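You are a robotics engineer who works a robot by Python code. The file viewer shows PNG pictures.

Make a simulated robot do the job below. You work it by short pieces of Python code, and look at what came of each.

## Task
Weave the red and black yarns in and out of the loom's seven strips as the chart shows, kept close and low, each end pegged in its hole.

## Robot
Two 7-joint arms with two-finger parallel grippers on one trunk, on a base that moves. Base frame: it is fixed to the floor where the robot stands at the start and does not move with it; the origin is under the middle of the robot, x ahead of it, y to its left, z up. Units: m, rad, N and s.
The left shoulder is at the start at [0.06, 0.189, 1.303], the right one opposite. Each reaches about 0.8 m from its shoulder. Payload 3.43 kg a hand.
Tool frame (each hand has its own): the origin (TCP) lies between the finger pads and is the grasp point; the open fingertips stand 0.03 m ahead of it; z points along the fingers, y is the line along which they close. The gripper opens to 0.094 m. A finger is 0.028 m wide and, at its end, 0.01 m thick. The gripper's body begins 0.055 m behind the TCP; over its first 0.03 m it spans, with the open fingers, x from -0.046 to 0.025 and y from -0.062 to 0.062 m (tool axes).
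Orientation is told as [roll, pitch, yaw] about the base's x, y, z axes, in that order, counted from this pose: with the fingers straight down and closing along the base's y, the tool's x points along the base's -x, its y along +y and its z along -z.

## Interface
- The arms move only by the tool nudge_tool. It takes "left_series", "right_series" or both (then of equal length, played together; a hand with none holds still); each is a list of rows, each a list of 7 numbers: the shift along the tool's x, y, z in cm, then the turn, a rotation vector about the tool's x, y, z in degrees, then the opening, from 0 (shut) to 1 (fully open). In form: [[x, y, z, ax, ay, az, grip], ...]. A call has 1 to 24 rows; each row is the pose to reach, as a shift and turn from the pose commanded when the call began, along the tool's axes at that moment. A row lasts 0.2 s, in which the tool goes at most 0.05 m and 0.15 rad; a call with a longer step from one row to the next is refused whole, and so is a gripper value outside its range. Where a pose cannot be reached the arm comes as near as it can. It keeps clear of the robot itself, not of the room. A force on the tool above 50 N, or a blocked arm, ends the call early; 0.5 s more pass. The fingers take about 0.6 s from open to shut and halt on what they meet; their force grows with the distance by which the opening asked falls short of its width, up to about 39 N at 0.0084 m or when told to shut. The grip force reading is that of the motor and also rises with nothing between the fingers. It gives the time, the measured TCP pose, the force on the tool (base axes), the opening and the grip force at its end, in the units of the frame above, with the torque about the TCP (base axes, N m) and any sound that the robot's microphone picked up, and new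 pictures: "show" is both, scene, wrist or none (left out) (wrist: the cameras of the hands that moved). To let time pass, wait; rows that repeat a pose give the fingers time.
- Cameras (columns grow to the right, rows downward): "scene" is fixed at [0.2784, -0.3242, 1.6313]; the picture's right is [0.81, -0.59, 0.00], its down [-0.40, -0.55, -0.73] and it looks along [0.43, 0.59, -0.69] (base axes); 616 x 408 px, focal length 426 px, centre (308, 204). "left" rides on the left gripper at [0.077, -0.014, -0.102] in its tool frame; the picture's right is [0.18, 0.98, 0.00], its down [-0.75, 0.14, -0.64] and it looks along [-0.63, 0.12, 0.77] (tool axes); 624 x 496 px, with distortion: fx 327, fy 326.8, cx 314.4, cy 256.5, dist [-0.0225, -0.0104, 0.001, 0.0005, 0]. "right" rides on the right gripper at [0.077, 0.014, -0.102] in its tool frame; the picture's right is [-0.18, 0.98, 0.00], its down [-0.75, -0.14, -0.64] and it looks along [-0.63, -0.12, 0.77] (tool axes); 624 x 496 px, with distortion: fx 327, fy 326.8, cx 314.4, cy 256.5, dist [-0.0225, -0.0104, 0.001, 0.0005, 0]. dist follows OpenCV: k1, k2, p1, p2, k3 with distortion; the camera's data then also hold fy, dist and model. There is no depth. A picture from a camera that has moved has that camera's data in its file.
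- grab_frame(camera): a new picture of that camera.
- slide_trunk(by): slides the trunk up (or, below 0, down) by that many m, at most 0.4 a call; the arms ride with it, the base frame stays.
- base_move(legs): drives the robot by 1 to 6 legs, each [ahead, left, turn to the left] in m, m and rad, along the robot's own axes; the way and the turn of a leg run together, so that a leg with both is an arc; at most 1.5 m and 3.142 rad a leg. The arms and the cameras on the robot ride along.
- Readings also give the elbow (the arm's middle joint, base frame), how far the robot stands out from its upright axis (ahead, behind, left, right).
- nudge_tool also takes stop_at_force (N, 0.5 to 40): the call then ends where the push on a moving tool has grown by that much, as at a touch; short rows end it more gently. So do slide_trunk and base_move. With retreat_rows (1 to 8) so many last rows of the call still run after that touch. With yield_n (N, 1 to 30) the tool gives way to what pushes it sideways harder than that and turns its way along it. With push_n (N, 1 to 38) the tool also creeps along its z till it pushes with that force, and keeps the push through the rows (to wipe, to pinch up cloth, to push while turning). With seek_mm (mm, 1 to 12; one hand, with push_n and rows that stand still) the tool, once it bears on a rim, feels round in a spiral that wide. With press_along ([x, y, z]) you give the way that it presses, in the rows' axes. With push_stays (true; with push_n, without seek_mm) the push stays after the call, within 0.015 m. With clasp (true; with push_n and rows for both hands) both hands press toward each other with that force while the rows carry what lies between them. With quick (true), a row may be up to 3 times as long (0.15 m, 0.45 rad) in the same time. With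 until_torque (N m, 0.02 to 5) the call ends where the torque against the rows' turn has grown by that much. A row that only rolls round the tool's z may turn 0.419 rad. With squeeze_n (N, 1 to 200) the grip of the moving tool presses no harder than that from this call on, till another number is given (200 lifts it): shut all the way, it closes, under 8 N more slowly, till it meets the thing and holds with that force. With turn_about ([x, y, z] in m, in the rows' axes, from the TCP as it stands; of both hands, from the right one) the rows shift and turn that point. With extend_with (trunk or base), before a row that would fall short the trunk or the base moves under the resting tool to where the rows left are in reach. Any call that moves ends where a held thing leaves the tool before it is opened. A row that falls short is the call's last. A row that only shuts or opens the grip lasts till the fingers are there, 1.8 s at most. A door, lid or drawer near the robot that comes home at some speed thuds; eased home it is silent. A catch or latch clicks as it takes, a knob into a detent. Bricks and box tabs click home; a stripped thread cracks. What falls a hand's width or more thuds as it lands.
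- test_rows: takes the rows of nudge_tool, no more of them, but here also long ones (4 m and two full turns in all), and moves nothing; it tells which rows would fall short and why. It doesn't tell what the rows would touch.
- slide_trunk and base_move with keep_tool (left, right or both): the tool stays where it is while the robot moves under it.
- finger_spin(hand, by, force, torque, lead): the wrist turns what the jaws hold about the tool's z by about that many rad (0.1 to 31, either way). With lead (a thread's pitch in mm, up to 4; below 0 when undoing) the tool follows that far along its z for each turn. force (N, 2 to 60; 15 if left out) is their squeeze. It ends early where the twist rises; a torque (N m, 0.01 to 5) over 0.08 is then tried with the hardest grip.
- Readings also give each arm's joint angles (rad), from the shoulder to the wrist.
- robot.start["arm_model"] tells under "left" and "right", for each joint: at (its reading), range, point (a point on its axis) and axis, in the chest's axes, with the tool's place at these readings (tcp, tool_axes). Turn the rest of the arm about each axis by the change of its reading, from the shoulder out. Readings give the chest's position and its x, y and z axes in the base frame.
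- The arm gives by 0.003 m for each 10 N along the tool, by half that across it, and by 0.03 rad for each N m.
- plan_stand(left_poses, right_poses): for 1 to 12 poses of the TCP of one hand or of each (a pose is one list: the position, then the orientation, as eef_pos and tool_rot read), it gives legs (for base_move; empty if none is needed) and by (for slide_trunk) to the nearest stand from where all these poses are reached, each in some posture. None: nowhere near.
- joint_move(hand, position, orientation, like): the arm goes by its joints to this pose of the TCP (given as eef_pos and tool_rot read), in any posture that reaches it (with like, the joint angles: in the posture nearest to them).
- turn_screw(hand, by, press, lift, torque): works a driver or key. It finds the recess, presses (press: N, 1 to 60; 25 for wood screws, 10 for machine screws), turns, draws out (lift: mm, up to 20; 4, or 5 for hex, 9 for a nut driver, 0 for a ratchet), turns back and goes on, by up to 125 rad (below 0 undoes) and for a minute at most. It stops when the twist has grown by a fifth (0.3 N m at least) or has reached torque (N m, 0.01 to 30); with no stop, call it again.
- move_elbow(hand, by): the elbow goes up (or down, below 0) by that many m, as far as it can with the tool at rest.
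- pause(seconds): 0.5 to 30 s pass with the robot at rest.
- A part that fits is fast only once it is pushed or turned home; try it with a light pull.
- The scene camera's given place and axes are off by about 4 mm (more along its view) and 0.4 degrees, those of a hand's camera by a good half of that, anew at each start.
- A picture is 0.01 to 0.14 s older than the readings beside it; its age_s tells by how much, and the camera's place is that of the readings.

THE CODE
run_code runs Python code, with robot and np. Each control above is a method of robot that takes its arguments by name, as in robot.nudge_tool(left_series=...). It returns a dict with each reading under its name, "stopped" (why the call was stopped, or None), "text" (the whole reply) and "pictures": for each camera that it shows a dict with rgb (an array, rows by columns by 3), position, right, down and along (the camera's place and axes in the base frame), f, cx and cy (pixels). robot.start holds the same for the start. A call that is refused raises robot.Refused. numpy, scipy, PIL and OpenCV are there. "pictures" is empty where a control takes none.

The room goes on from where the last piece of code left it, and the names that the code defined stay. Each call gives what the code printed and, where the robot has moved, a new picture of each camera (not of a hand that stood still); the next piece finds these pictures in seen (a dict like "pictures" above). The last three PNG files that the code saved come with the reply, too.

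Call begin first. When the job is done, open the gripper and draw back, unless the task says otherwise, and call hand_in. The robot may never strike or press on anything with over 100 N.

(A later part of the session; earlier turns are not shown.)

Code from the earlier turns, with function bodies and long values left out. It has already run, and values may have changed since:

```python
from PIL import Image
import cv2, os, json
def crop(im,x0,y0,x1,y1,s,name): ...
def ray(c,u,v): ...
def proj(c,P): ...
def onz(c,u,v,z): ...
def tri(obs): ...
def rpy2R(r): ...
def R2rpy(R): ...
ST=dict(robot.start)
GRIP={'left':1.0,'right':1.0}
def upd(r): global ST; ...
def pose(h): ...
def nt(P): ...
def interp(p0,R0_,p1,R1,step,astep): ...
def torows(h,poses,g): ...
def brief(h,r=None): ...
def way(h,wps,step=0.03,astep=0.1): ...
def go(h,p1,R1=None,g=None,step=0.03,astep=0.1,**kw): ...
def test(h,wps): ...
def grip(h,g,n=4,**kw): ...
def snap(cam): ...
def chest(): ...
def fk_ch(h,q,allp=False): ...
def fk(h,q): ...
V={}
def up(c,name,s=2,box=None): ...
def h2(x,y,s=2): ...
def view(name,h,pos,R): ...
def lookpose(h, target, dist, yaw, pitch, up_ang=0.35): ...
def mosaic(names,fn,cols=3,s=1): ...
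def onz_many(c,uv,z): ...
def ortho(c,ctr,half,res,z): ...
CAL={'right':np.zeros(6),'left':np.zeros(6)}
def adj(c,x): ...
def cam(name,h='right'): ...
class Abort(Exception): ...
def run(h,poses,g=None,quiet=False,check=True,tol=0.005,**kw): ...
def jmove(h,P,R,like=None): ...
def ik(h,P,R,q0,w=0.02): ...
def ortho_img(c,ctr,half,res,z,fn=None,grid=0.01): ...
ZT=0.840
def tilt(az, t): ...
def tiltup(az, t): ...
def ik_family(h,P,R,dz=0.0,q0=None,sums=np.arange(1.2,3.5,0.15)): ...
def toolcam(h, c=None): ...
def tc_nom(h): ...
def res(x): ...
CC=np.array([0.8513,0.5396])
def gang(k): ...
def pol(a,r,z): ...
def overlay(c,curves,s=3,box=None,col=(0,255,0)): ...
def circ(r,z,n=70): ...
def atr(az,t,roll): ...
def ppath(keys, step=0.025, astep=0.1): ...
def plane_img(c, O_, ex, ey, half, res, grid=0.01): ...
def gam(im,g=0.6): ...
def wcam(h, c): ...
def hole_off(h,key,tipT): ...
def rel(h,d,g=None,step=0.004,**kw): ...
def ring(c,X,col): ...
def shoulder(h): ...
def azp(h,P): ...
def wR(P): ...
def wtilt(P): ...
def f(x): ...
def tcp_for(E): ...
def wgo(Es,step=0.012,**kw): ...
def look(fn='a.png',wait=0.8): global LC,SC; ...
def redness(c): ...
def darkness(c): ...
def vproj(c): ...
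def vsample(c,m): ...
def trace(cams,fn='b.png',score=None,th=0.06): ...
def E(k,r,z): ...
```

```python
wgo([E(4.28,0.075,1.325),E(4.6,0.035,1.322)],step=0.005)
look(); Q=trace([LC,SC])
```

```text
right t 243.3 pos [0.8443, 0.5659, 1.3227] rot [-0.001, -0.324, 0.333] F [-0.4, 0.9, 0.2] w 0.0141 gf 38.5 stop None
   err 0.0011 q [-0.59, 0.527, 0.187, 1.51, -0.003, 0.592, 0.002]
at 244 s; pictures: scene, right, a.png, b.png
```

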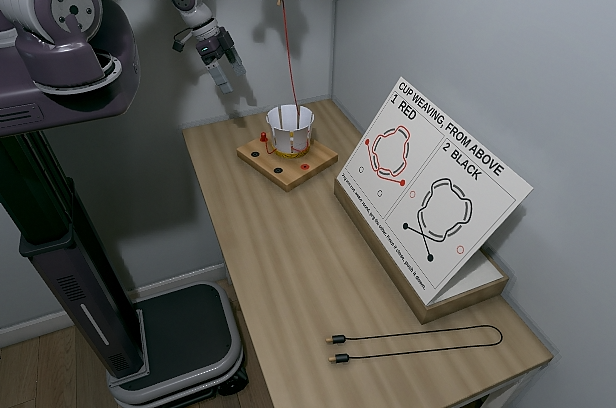

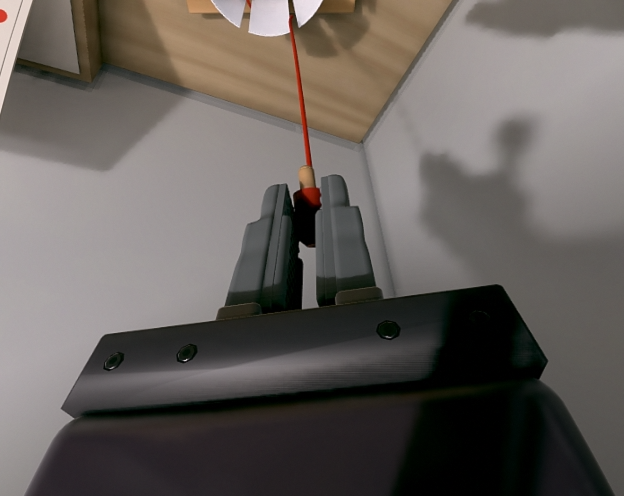

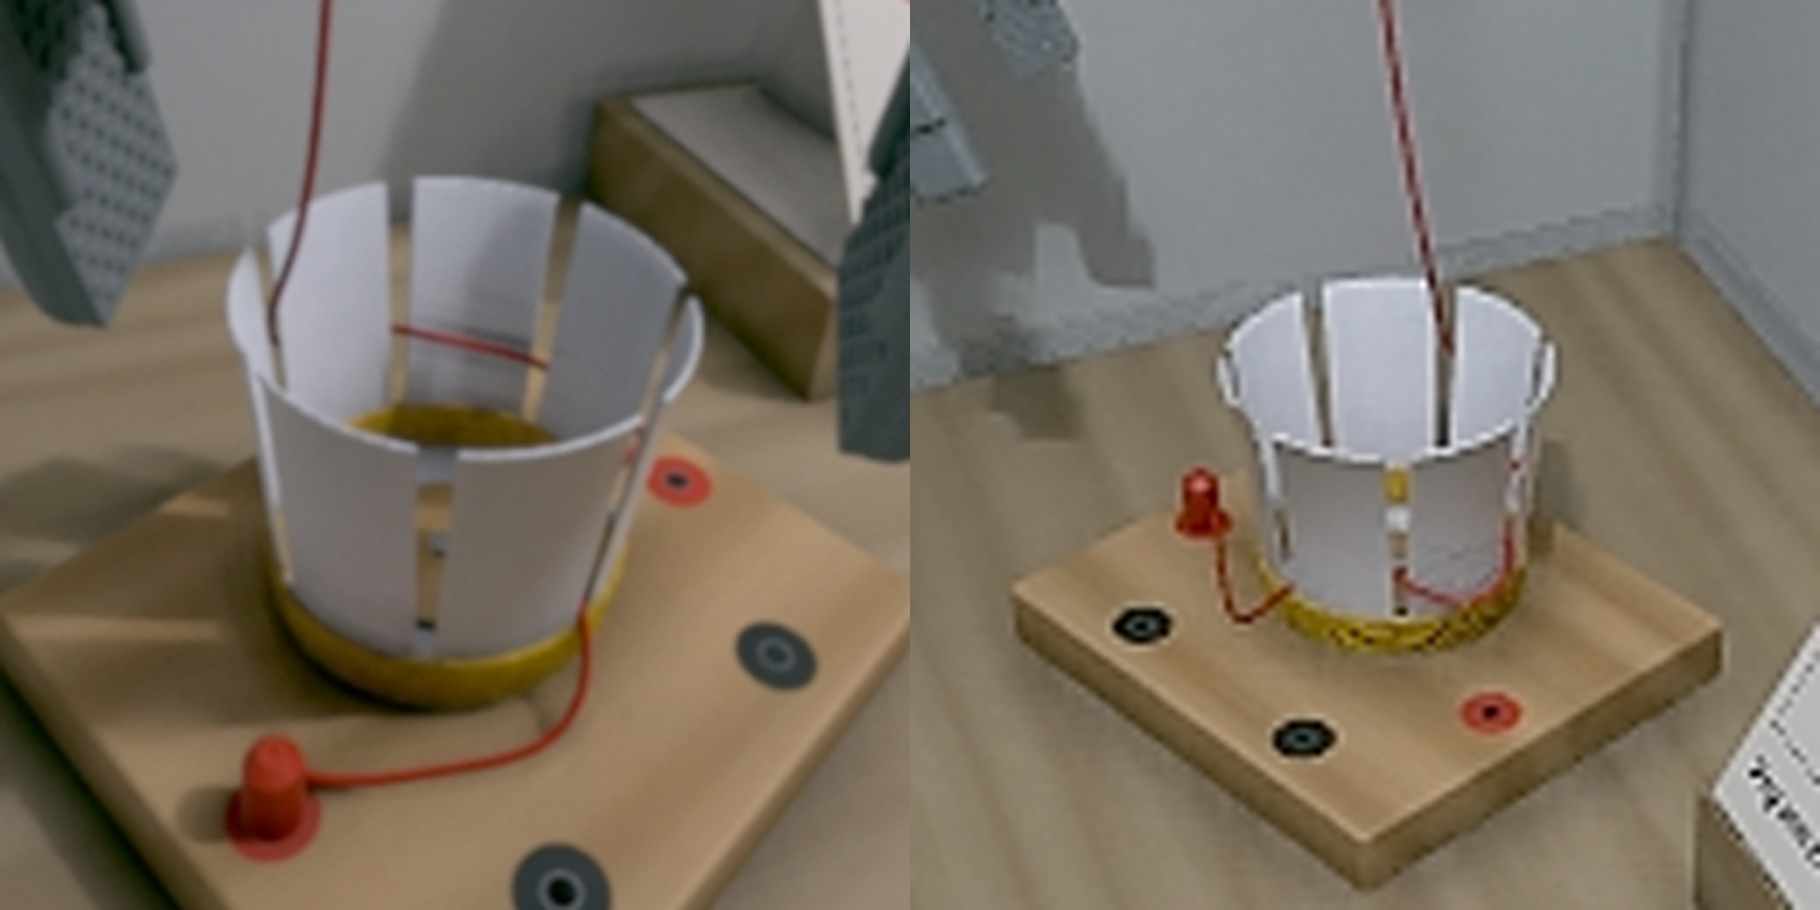

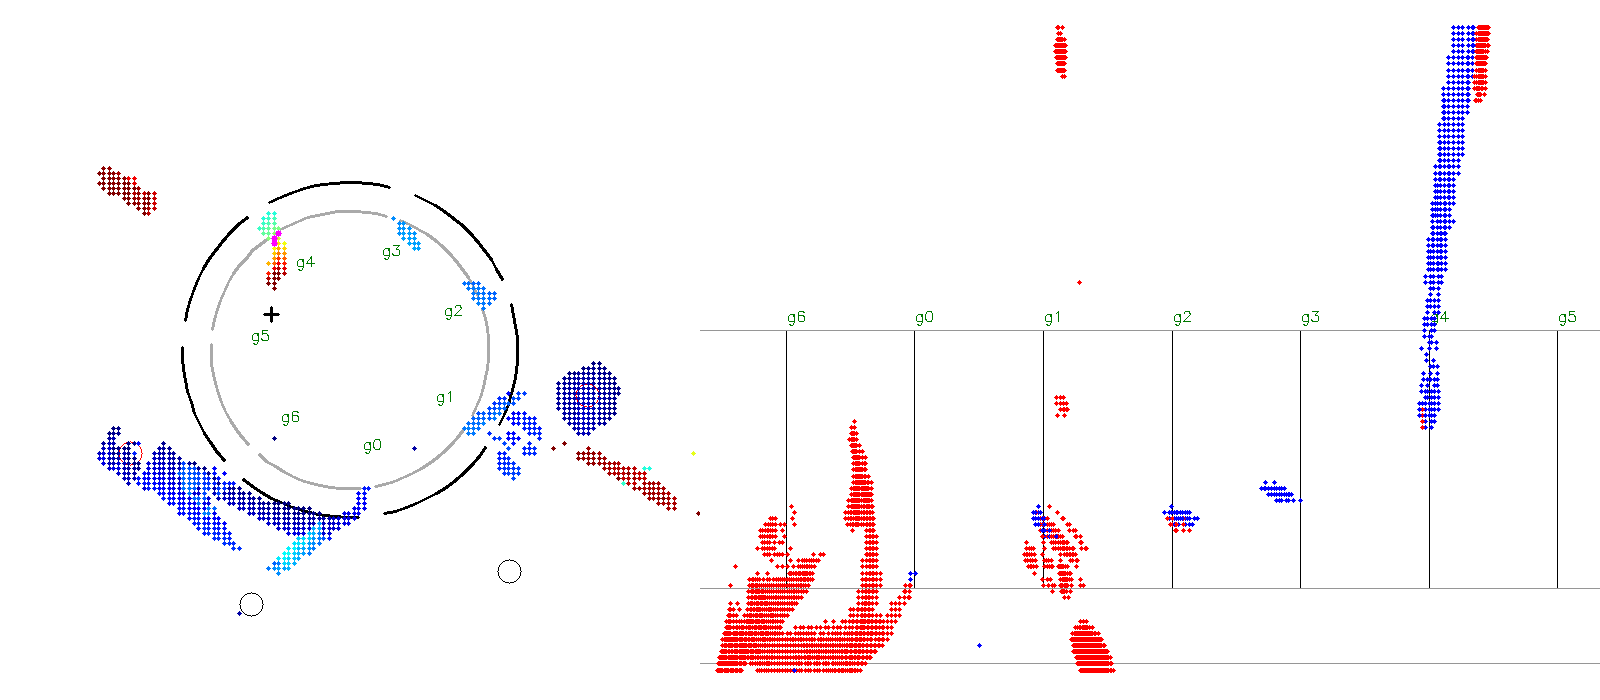

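```python
for tgt_az,pit,dist in [(-0.75,-0.6,0.40),(-0.75,-0.75,0.38),(-0.8,-0.5,0.42),(-0.8,-0.7,0.42)]:
    P,R=lookpose('left',[0.84,0.55,0.93],dist,tgt_az,pit,0.28); print(P,nt(P))
    for q,m in ik_family('left',P,R,0,[0,0.3,0.8,2.2,-0.3,-0.8,0],np.arange(3.2,4.0,0.15)):
        if m>0: print('   ',q.round(2),round(m,2),(chest()[0]+(chest()[1]@fk_ch('left',q,True)[2][[3,5]].T).T).round(3).tolist())
```

```text
[0.6696 0.686  1.1021] [0.478  0.831  1.1021]
    [ 0.26 -0.04  1.62  1.77 -0.59 -0.76 -0.21] 0.04 [[0.607, 0.765, 1.543], [0.585, 0.765, 1.271]]
    [ 0.26  0.22  1.38  1.9  -0.52 -0.89 -0.31] 0.28 [[0.647, 0.765, 1.537], [0.585, 0.765, 1.271]]
    [ 0.26  0.48  1.11  2.06 -0.47 -1.02 -0.4 ] 0.5 [[0.686, 0.765, 1.524], [0.585, 0.765, 1.271]]
    [ 0.26  0.75  0.79  2.26 -0.44 -1.16 -0.47] 0.31 [[0.723, 0.765, 1.506], [0.585, 0.765, 1.271]]
    [ 0.26  1.07  0.36  2.51 -0.41 -1.3  -0.54] 0.05 [[0.757, 0.766, 1.483], [0.585, 0.765, 1.271]]
[0.667  0.6905 1.0596] [0.4744 0.8347 1.0596]
    [ 0.45  0.53  1.44  1.68 -0.66 -1.11 -0.46] 0.22 [[0.664, 0.805, 1.463], [0.565, 0.786, 1.21]]
    [ 0.45  0.79  1.13  1.88 -0.62 -1.23 -0.55] 0.53 [[0.7, 0.812, 1.445], [0.565, 0.786, 1.21]]
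    [ 0.45  1.07  0.76  2.11 -0.6  -1.35 -0.64] 0.45 [[0.733, 0.818, 1.421], [0.565, 0.786, 1.21]]
[0.6772 0.6915 1.1352] [0.484  0.8382 1.1352]
    [ 0.24 -0.17  1.46  1.91 -0.71 -0.54 -0.08] 0.14 [[0.59, 0.762, 1.587], [0.609, 0.762, 1.315]]
    [ 0.24  0.08  1.22  2.05 -0.58 -0.66 -0.24] 0.4 [[0.631, 0.762, 1.587], [0.609, 0.762, 1.315]]
    [ 0.24  0.35  0.94  2.21 -0.5  -0.79 -0.36] 0.35 [[0.671, 0.761, 1.58], [0.609, 0.762, 1.315]]
    [ 0.24  0.63  0.6   2.42 -0.44 -0.93 -0.45] 0.15 [[0.71, 0.76, 1.568], [0.609, 0.762, 1.315]]
[0.6518 0.7177 1.0884] [0.4529 0.8572 1.0884]
    [ 0.69  0.18  1.59  1.73 -0.91 -0.88 -0.45] 0.07 [[0.617, 0.838, 1.511], [0.56, 0.812, 1.245]]
    [ 0.69  0.44  1.33  1.88 -0.82 -0.97 -0.59] 0.33 [[0.652, 0.855, 1.498], [0.56, 0.812, 1.245]]
    [ 0.69  0.7   1.04  2.06 -0.76 -1.08 -0.71] 0.51 [[0.685, 0.87, 1.48], [0.56, 0.812, 1.245]]
    [ 0.69  0.99  0.69  2.28 -0.71 -1.19 -0.82] 0.29 [[0.716, 0.884, 1.457], [0.56, 0.812, 1.245]]
at 244 s; pictures: none, as the robot has not moved
```

```python
P,R=lookpose('left',[0.84,0.55,0.93],0.38,-0.75,-0.75,0.28); OBS2=(P,R)
go('left',P,R); print(ST['left_joint angles'],ST['left_elbow'])
def look(fn='a.png',wait=0.8,right=True):
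    if wait: upd(robot.pause(seconds=wait))
    global LC,SC,RC
    LC=wcam('left',snap('left')); SC=adj(snap('scene'),CAL['scene']); RC=wcam('right',snap('right'))
    u,v=proj(LC,[CC[0],CC[1],0.92])[0]; u=int(np.clip(u,110,624-110)); v=int(np.clip(v,110,496-110))
    a=cv2.resize(gam(np.asarray(LC['rgb'])[v-110:v+110,u-110:u+110][::-1,::-1],0.8),(660,660),interpolation=cv2.INTER_CUBIC)
    b=cv2.resize(gam(np.asarray(SC['rgb'])[80:190,232:342],0.8),(660,660),interpolation=cv2.INTER_CUBIC)
    u,v=proj(RC,[CC[0],CC[1],0.93])[0]; u=int(np.clip(u,110,624-110)); v=int(np.clip(v,110,496-110))
    c=cv2.resize(gam(np.asarray(RC['rgb'])[v-110:v+110,u-110:u+110][::-1,::-1],0.8),(660,660),interpolation=cv2.INTER_CUBIC)
    Image.fromarray(np.hstack([a,b,c])).save(fn)
wgo([E(7.0,0.03,1.305),E(7.0,0.052,1.255)],step=0.007)
look('c.png')
wgo([E(5.6,0.04,1.265),E(5.15,0.055,1.275)],step=0.006)
look(); Q=trace([LC,SC])
```

```text
left hand would fall short: row 3, 4 (row 3: the arm would meet the robot's body; short by 0.005 m and 0.017 rad; the last pose is in reach with the trunk moved by -0.65 m; with extend_with the robot looks for a place from which the rows are in reach)
Traceback (most recent call last):
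  File "code58", line 3, in <module>
    go('left',P,R); print(ST['left_joint angles'],ST['left_elbow'])
    ~~^^^^^^^^^^^^
  File "code4", line 43, in go
    return run(h,way(h,[(p1,R1)],step,astep),g,**kw)
  File "code14", line 11, in run
    if 'every row is in reach' not in t: print(t); raise Abort('reach')
                                                   ^^^^^^^^^^^^^^^^^^^^
Abort: reach
at 244 s; pictures: scene
```

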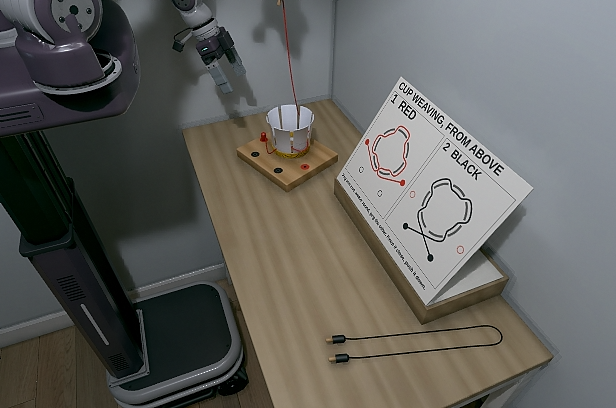

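```python
def reach(h,P,R):
    ps=way(h,[(P,R)],0.04,0.12)
    return robot.test_rows(**{h+'_series':torows(h,ps[:24],GRIP[h])})['text'][:90]
for tgt_az,pit,dist in [(-0.8,-0.65,0.36),(-0.8,-0.85,0.33),(-0.9,-0.7,0.34),(-0.9,-0.6,0.37),(-0.85,-1.0,0.33),(-0.85,-0.55,0.39)]:
    P,R=lookpose('left',[0.84,0.55,0.93],dist,tgt_az,pit,0.28); W_=P-R[:,2]*0.205
    print((tgt_az,pit,dist),P,'wrist nt',nt(W_),reach('left',P,R))
```

```text
(-0.8, -0.65, 0.36) [0.6973 0.6774 1.0714] wrist nt [0.4011 0.8943 1.2346] every row is in reach
(-0.8, -0.85, 0.33) [0.7019 0.676  1.0215] wrist nt [0.3804 0.9096 1.1568] every row is in reach
(-0.9, -0.7, 0.34) [0.7188 0.6833 1.0528] wrist nt [0.4211 0.9204 1.2096] every row is in reach
(-0.9, -0.6, 0.37) [0.7094 0.6915 1.0861] wrist nt [0.4229 0.9161 1.2553] every row is in reach
(-0.85, -1.0, 0.33) [0.7007 0.6914 0.9926] wrist nt [0.3643 0.9412 1.1034] every row is in reach
(-0.85, -0.55, 0.39) [0.6958 0.69   1.107 ] wrist nt [0.4139 0.9018 1.2817] every row is in reach
at 244 s; pictures: scene
```

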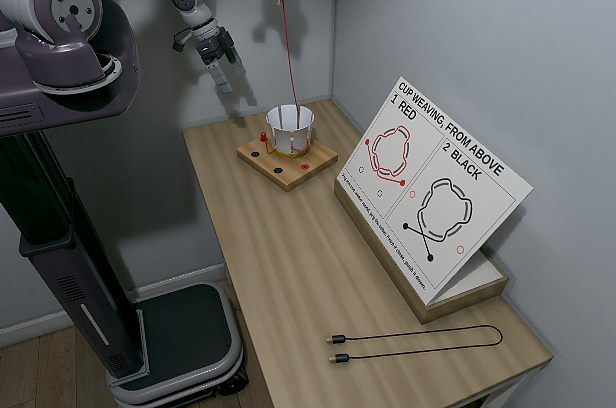

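```python
c=adj(V['s0'],CAL['scene'])
print([nt(onz(c,u,v,ZT)) for u,v in [(182,129),(331,98)]],[nt(onz(c,u,v,0)) for u,v in [(100,318),(163,298)]])
c=cam('r5'); print([nt(onz(c,u,v,ZT)) for u,v in [(1203-624,20),(1213-624,233)]])
for tgt_az,pit,dist in [(-0.7,-0.85,0.32),(-0.7,-0.75,0.33),(-0.72,-0.65,0.35),(-0.65,-0.95,0.32),(-0.7,-0.95,0.33)]:
    P,R=lookpose('left',[0.84,0.55,0.93],dist,tgt_az,pit,0.28); W_=P-R[:,2]*0.205
    fam=ik_family('left',P,R,0,[0,0.3,0.8,2.2,-0.3,-0.8,0],[3.5,3.7])
    print((tgt_az,pit,dist),P,'wrist nt',nt(W_),reach('left',P,R),[nt(chest()[0]+chest()[1]@fk_ch('left',q,True)[2][3]) for q,m in fam])
```

```text
[array([0.4072, 1.0067, 0.84  ]), array([0.9455, 1.008 , 0.84  ])] [array([-0.1141,  1.007 ,  0.    ]), array([0.1537, 1.0096, 0.    ])]
[array([0.4041, 0.7482, 0.84  ]), array([0.4047, 1.0166, 0.84  ])]
(-0.7, -0.85, 0.32) [0.6978 0.656  1.0184] wrist nt [0.374  0.8757 1.1537] every row is in reach [array([0.4355, 0.8868, 1.4191]), array([0.4861, 0.8959, 1.4014])]
(-0.7, -0.75, 0.33) [0.6977 0.6551 1.0397] wrist nt [0.387  0.8686 1.1897] every row is in reach [array([0.4491, 0.8755, 1.455 ]), array([0.5003, 0.8812, 1.4373])]
(-0.72, -0.65, 0.35) [0.6946 0.6605 1.0665] wrist nt [0.3979 0.8685 1.2297] every row is in reach [array([0.46  , 0.8748, 1.4951]), array([0.5113, 0.88  , 1.4774])]
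(-0.65, -0.95, 0.32) [0.6863 0.6536 1.0003] wrist nt [0.3486 0.8685 1.1196] every row is in reach [array([0.4104, 0.8779, 1.3849]), array([0.4613, 0.8856, 1.3672])]
(-0.7, -0.95, 0.33) [0.6837 0.6669 1.0024] wrist nt [0.3462 0.8883 1.1217] every row is in reach [array([0.405 , 0.9096, 1.387 ]), array([0.4534, 0.9272, 1.3693])]
at 244 s; pictures: scene
```

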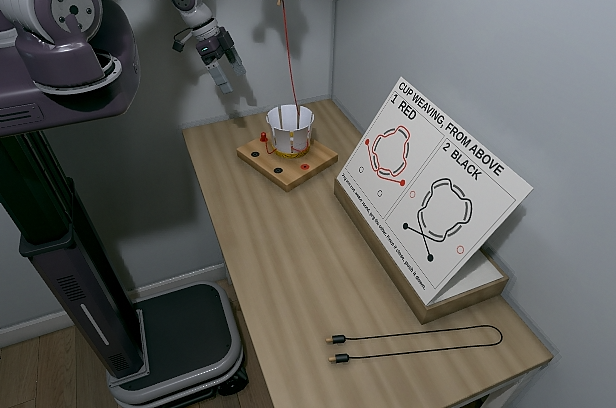

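```python
P,R=lookpose('left',[0.84,0.55,0.93],0.325,-0.7,-0.85,0.28); OBS2=(P,R)
go('left',P,R); print(ST['left_joint angles'],ST['left_elbow'],ST['stands out'])
def look(fn='a.png',wait=0.8):
    if wait: upd(robot.pause(seconds=wait))
    global LC,SC,RC
    LC=wcam('left',snap('left')); SC=adj(snap('scene'),CAL['scene']); RC=wcam('right',snap('right'))
    u,v=proj(LC,[CC[0],CC[1],0.92])[0]; u=int(np.clip(u,120,624-120)); v=int(np.clip(v,120,496-120))
    a=cv2.resize(gam(np.asarray(LC['rgb'])[v-120:v+120,u-120:u+120][::-1,::-1],0.8),(660,660),interpolation=cv2.INTER_CUBIC)
    b=cv2.resize(gam(np.asarray(SC['rgb'])[80:190,232:342],0.8),(660,660),interpolation=cv2.INTER_CUBIC)
    u,v=proj(RC,[CC[0],CC[1],0.93])[0]; u=int(np.clip(u,110,624-110)); v=int(np.clip(v,110,496-110))
    c=cv2.resize(gam(np.asarray(RC['rgb'])[v-110:v+110,u-110:u+110][::-1,::-1],0.8),(660,660),interpolation=cv2.INTER_CUBIC)
    Image.fromarray(np.hstack([a,b,c])).save(fn)
wgo([E(7.0,0.03,1.305),E(7.0,0.052,1.255)],step=0.007)
look('c.png')
wgo([E(5.6,0.04,1.265),E(5.15,0.055,1.275)],step=0.006)
look(); Q=trace([LC,SC])
```

```text
left t 246.2 pos [0.6923, 0.659, 1.0177] rot [0.007, -0.854, -0.708] F [-0.3, 0.4, 0.7] w 0.0937 gf 0.1 stop None
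   err 0.0028 q [0.204, 0.894, 1.286, 1.527, -0.483, -1.339, -0.346]
[0.204, 0.894, 1.286, 1.527, -0.483, -1.339, -0.346] [0.6872, 0.7549, 1.4002] [0.519, 0.256, 0.293, 0.279]
right t 250.1 pos [0.7781, 0.5273, 1.2545] rot [-0.001, -0.133, 0.3] F [0.1, 0.0, 0.5] w 0.0141 gf 39.0 stop None
   err 0.0013 q [-0.555, 0.496, 0.295, 1.674, 0.0, 0.541, -0.002]
right t 254.5 pos [0.8272, 0.5871, 1.2743] rot [0.006, -0.227, 0.385] F [0.3, -0.2, -0.1] w 0.0141 gf 38.9 stop None
   err 0.0016 q [-0.639, 0.616, 0.22, 1.468, 0.01, 0.607, -0.012]
at 256 s; pictures: scene, right, left, c.png, a.png, b.png
```

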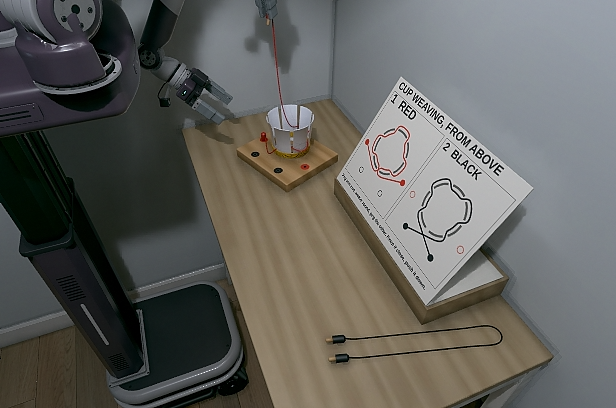

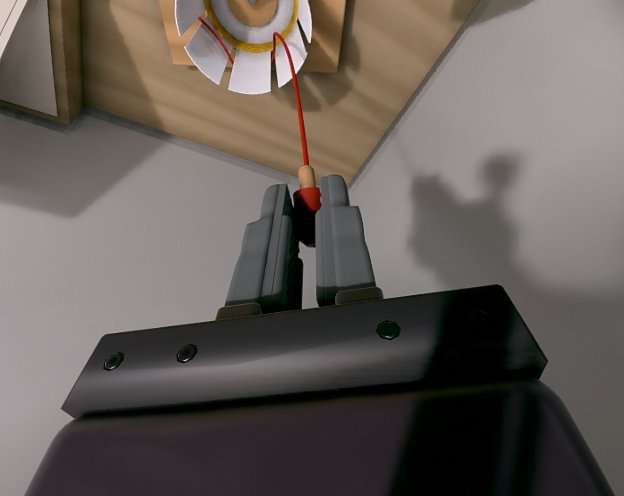

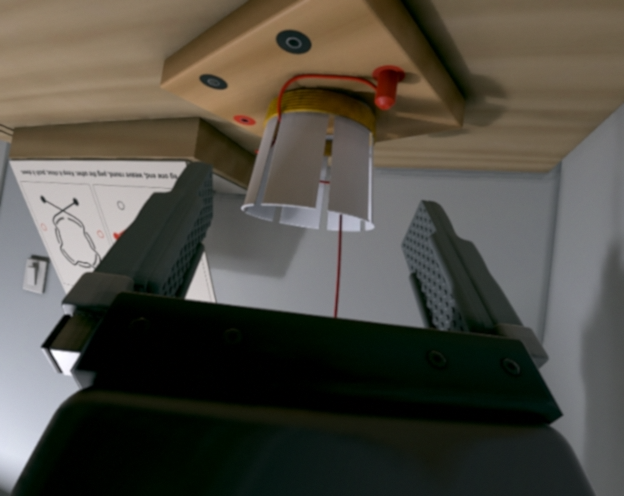

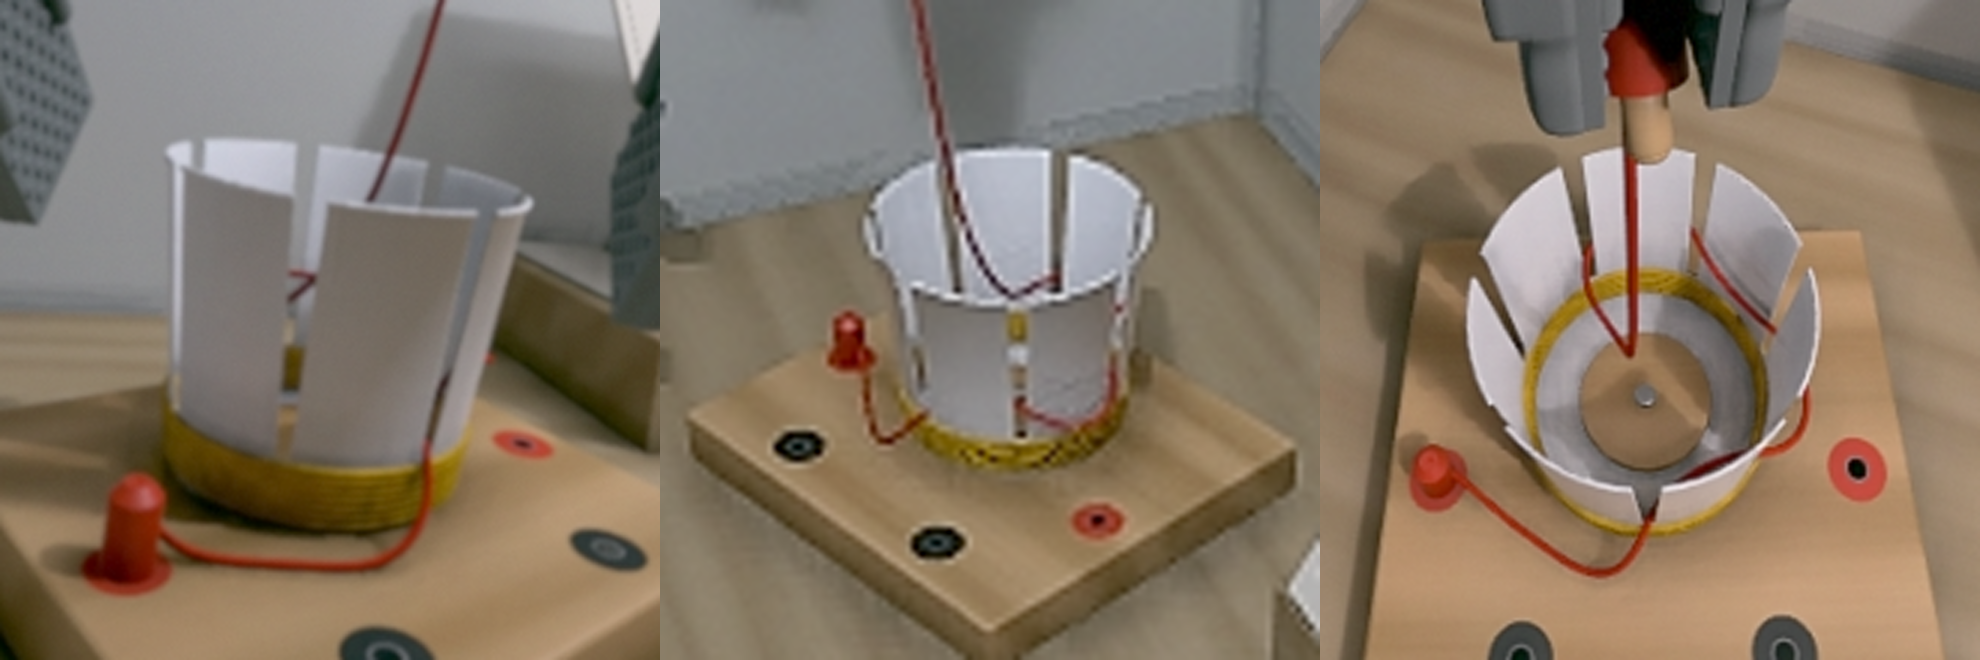

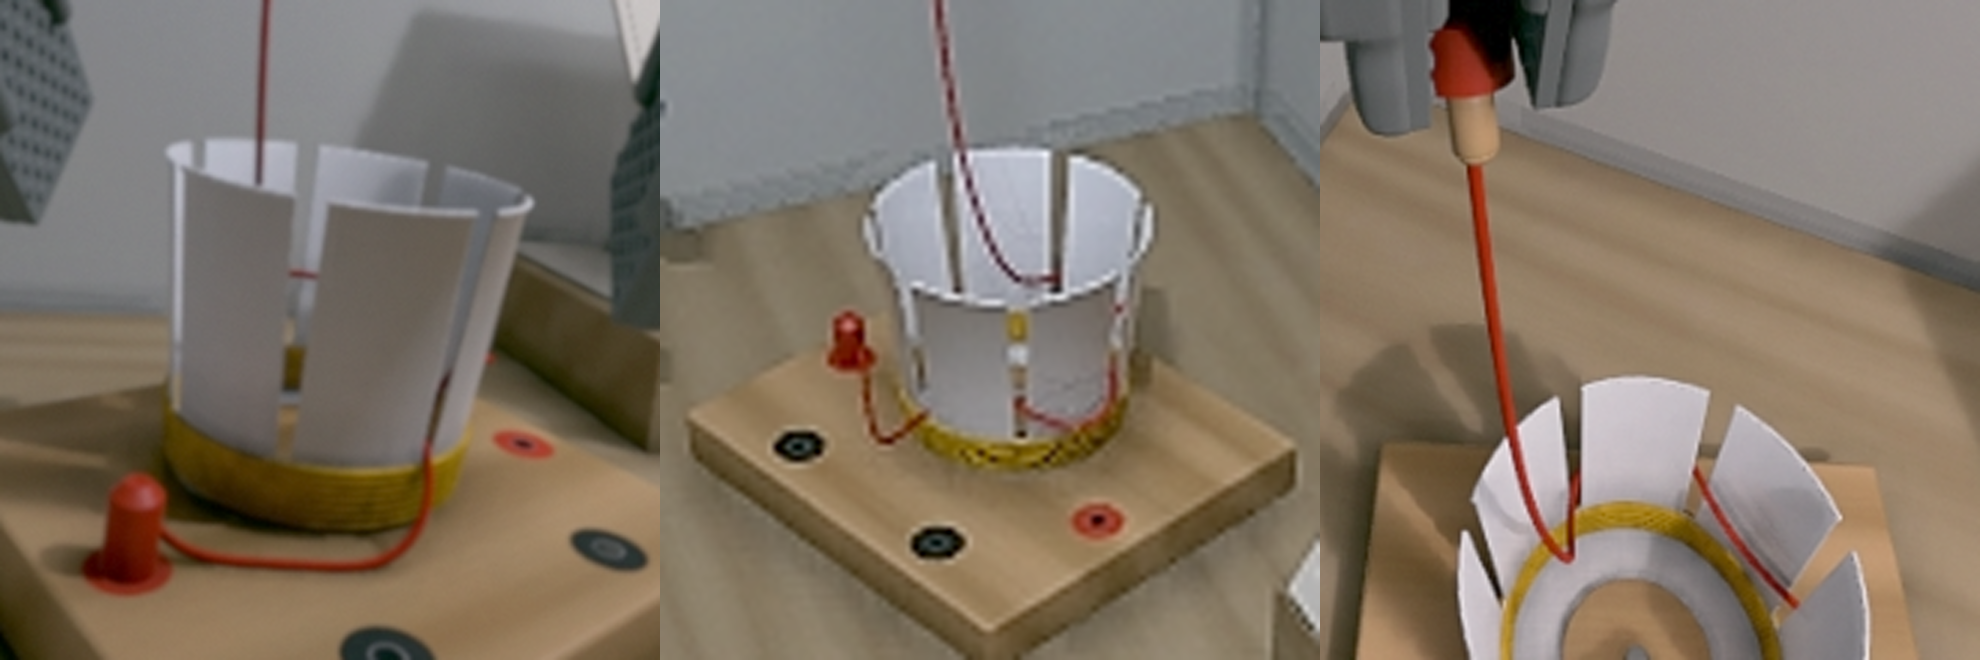

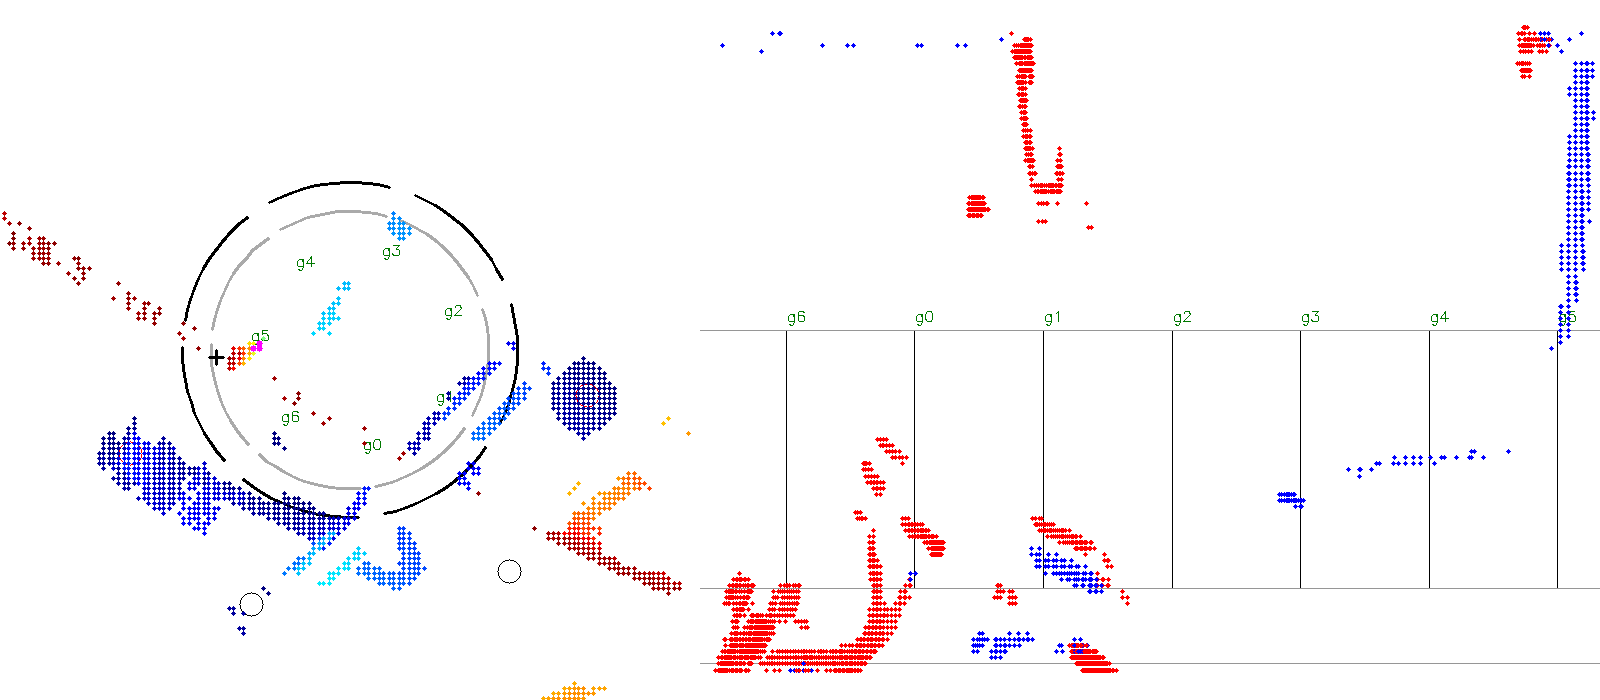

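```python
wgo([E(5.25,0.10,1.27),E(5.45,0.125,1.258)],step=0.006)
look(); print(ST['stands out'])
```

```text
right t 258.9 pos [0.7945, 0.6494, 1.2585] rot [0.0, -0.2, 0.514] F [0.2, 0.1, -0.3] w 0.0141 gf 39.2 stop None
   err 0.0014 q [-0.78, 0.649, 0.23, 1.45, -0.005, 0.611, 0.012]
[0.462, 0.256, 0.293, 0.28]
at 260 s; pictures: scene, right, a.png
```

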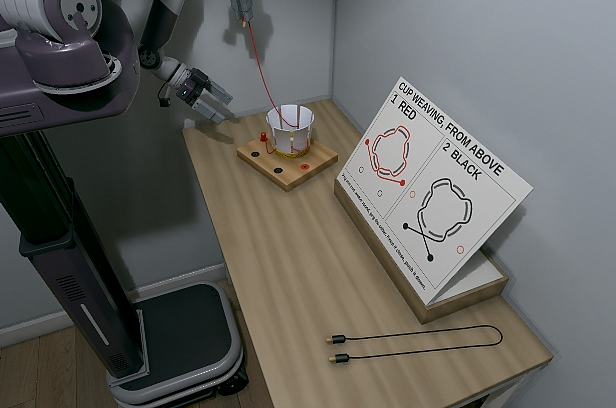

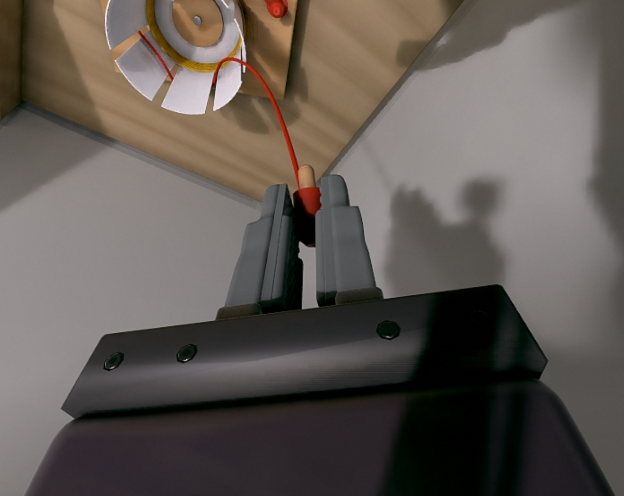

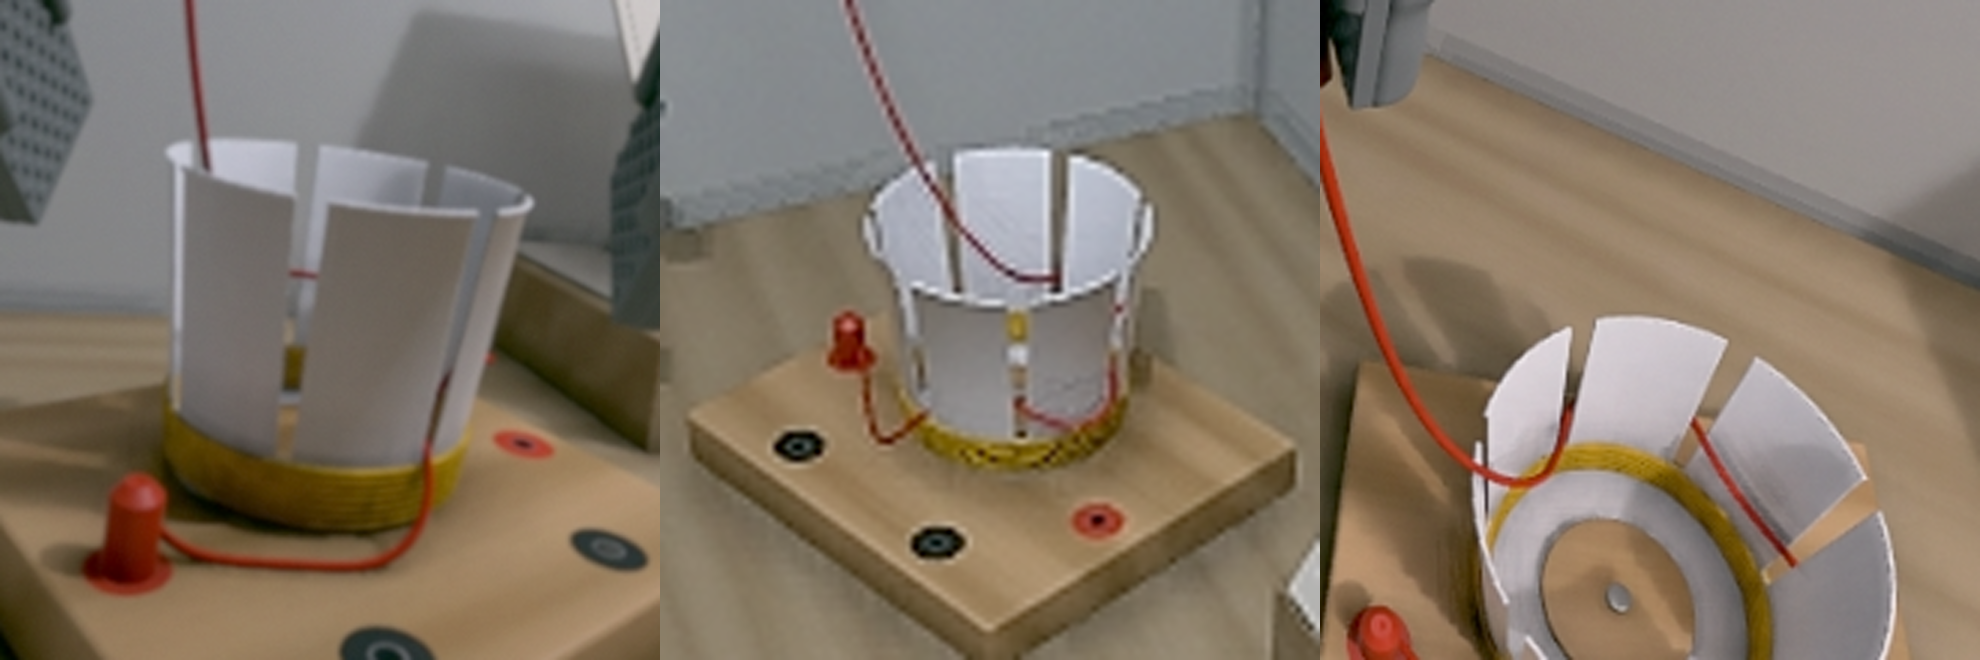

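```python
wgo([E(5.1,0.11,1.264),E(5.0,0.135,1.257)],step=0.006)
look(); Q=trace([RC,SC])
```

```text
right t 262.8 pos [0.8426, 0.6682, 1.2575] rot [-0.002, -0.275, 0.503] F [-0.4, 0.2, -1.0] w 0.0141 gf 39.2 stop None
   err 0.0032 q [-0.766, 0.78, 0.183, 1.278, -0.007, 0.627, 0.01]
at 264 s; pictures: scene, right, a.png, b.png
```

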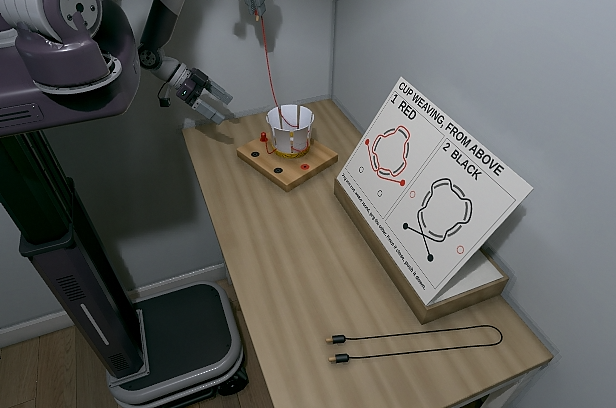

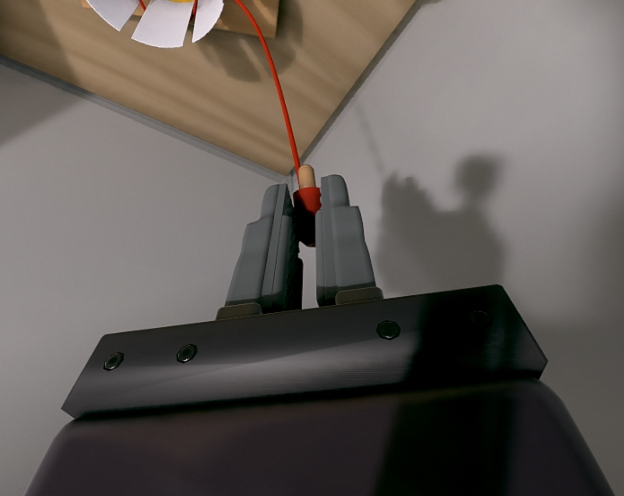

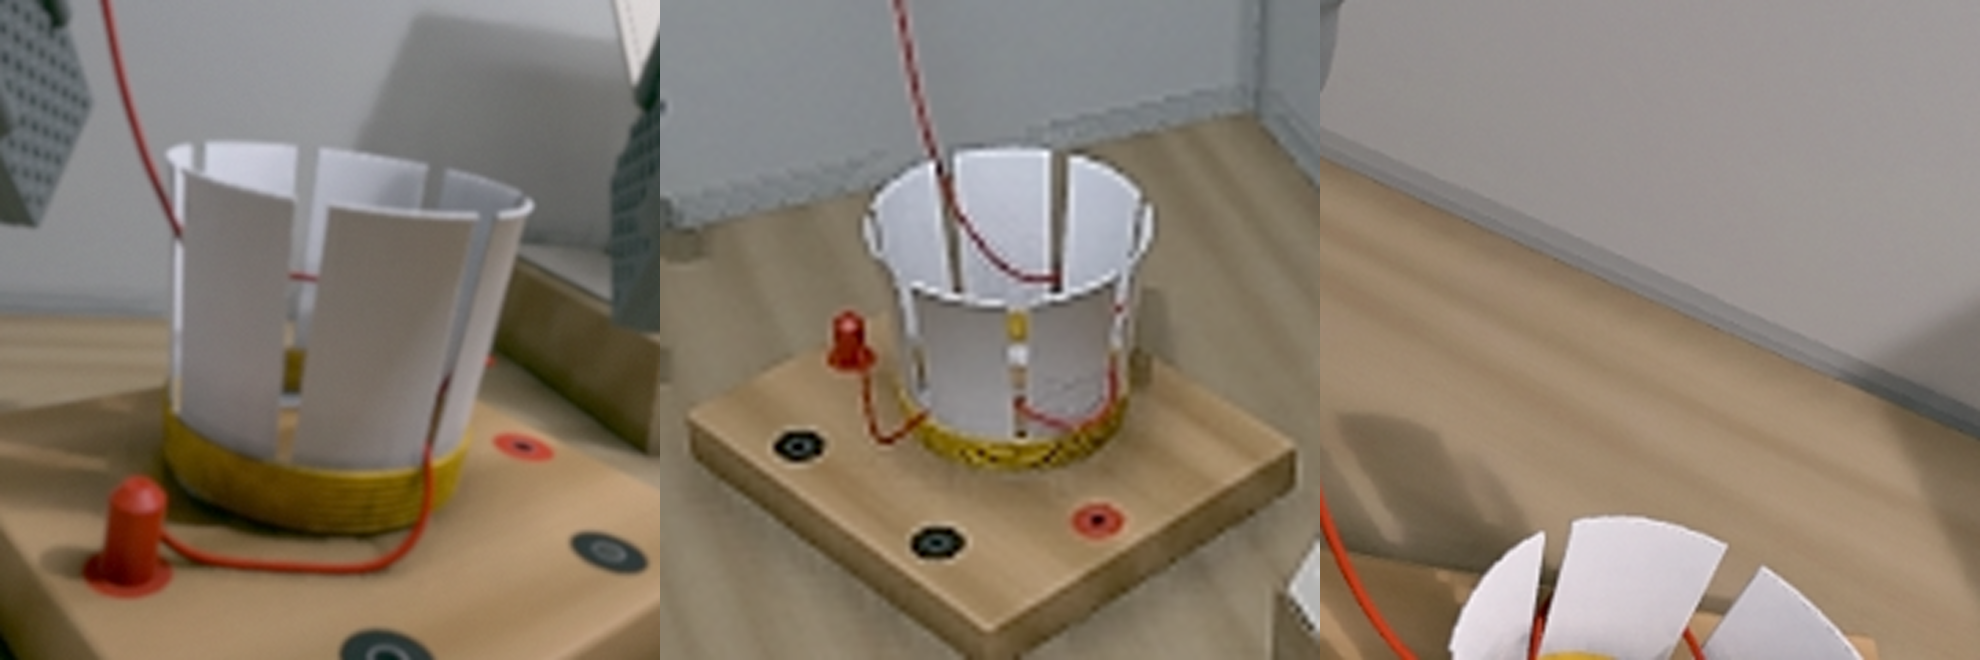

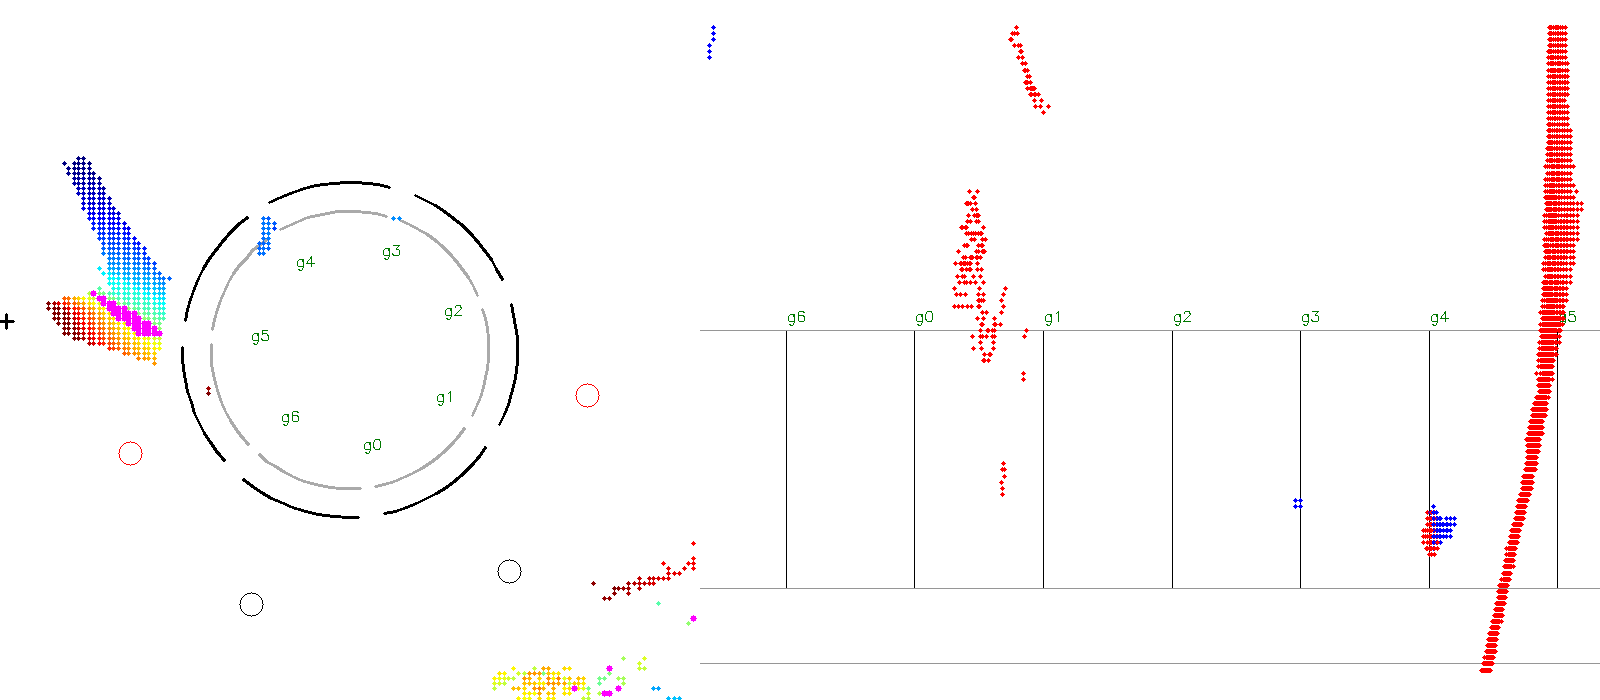

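```python
wgo([E(5.3,0.16,1.225),E(5.4,0.17,1.16)],step=0.009)
look('c.png')
wgo([E(5.85,0.14,1.185),E(6.1,0.10,1.207)],step=0.008)
look(); Q=trace([LC,SC])
```

```text
right t 267.5 pos [0.7878, 0.6907, 1.1588] rot [-0.005, -0.034, 0.595] F [0.2, -0.1, -0.9] w 0.0141 gf 39.2 stop None
   err 0.0026 q [-0.857, 1.004, 0.195, 1.155, -0.007, 0.75, 0.009]
right t 272.2 pos [0.7517, 0.5952, 1.2074] rot [0.0, -0.039, 0.458] F [0.6, -0.5, -0.6] w 0.0141 gf 39.0 stop None
   err 0.0013 q [-0.719, 0.634, 0.328, 1.552, 0.0, 0.588, 0.003]
at 273 s; pictures: scene, right, c.png, a.png, b.png
```

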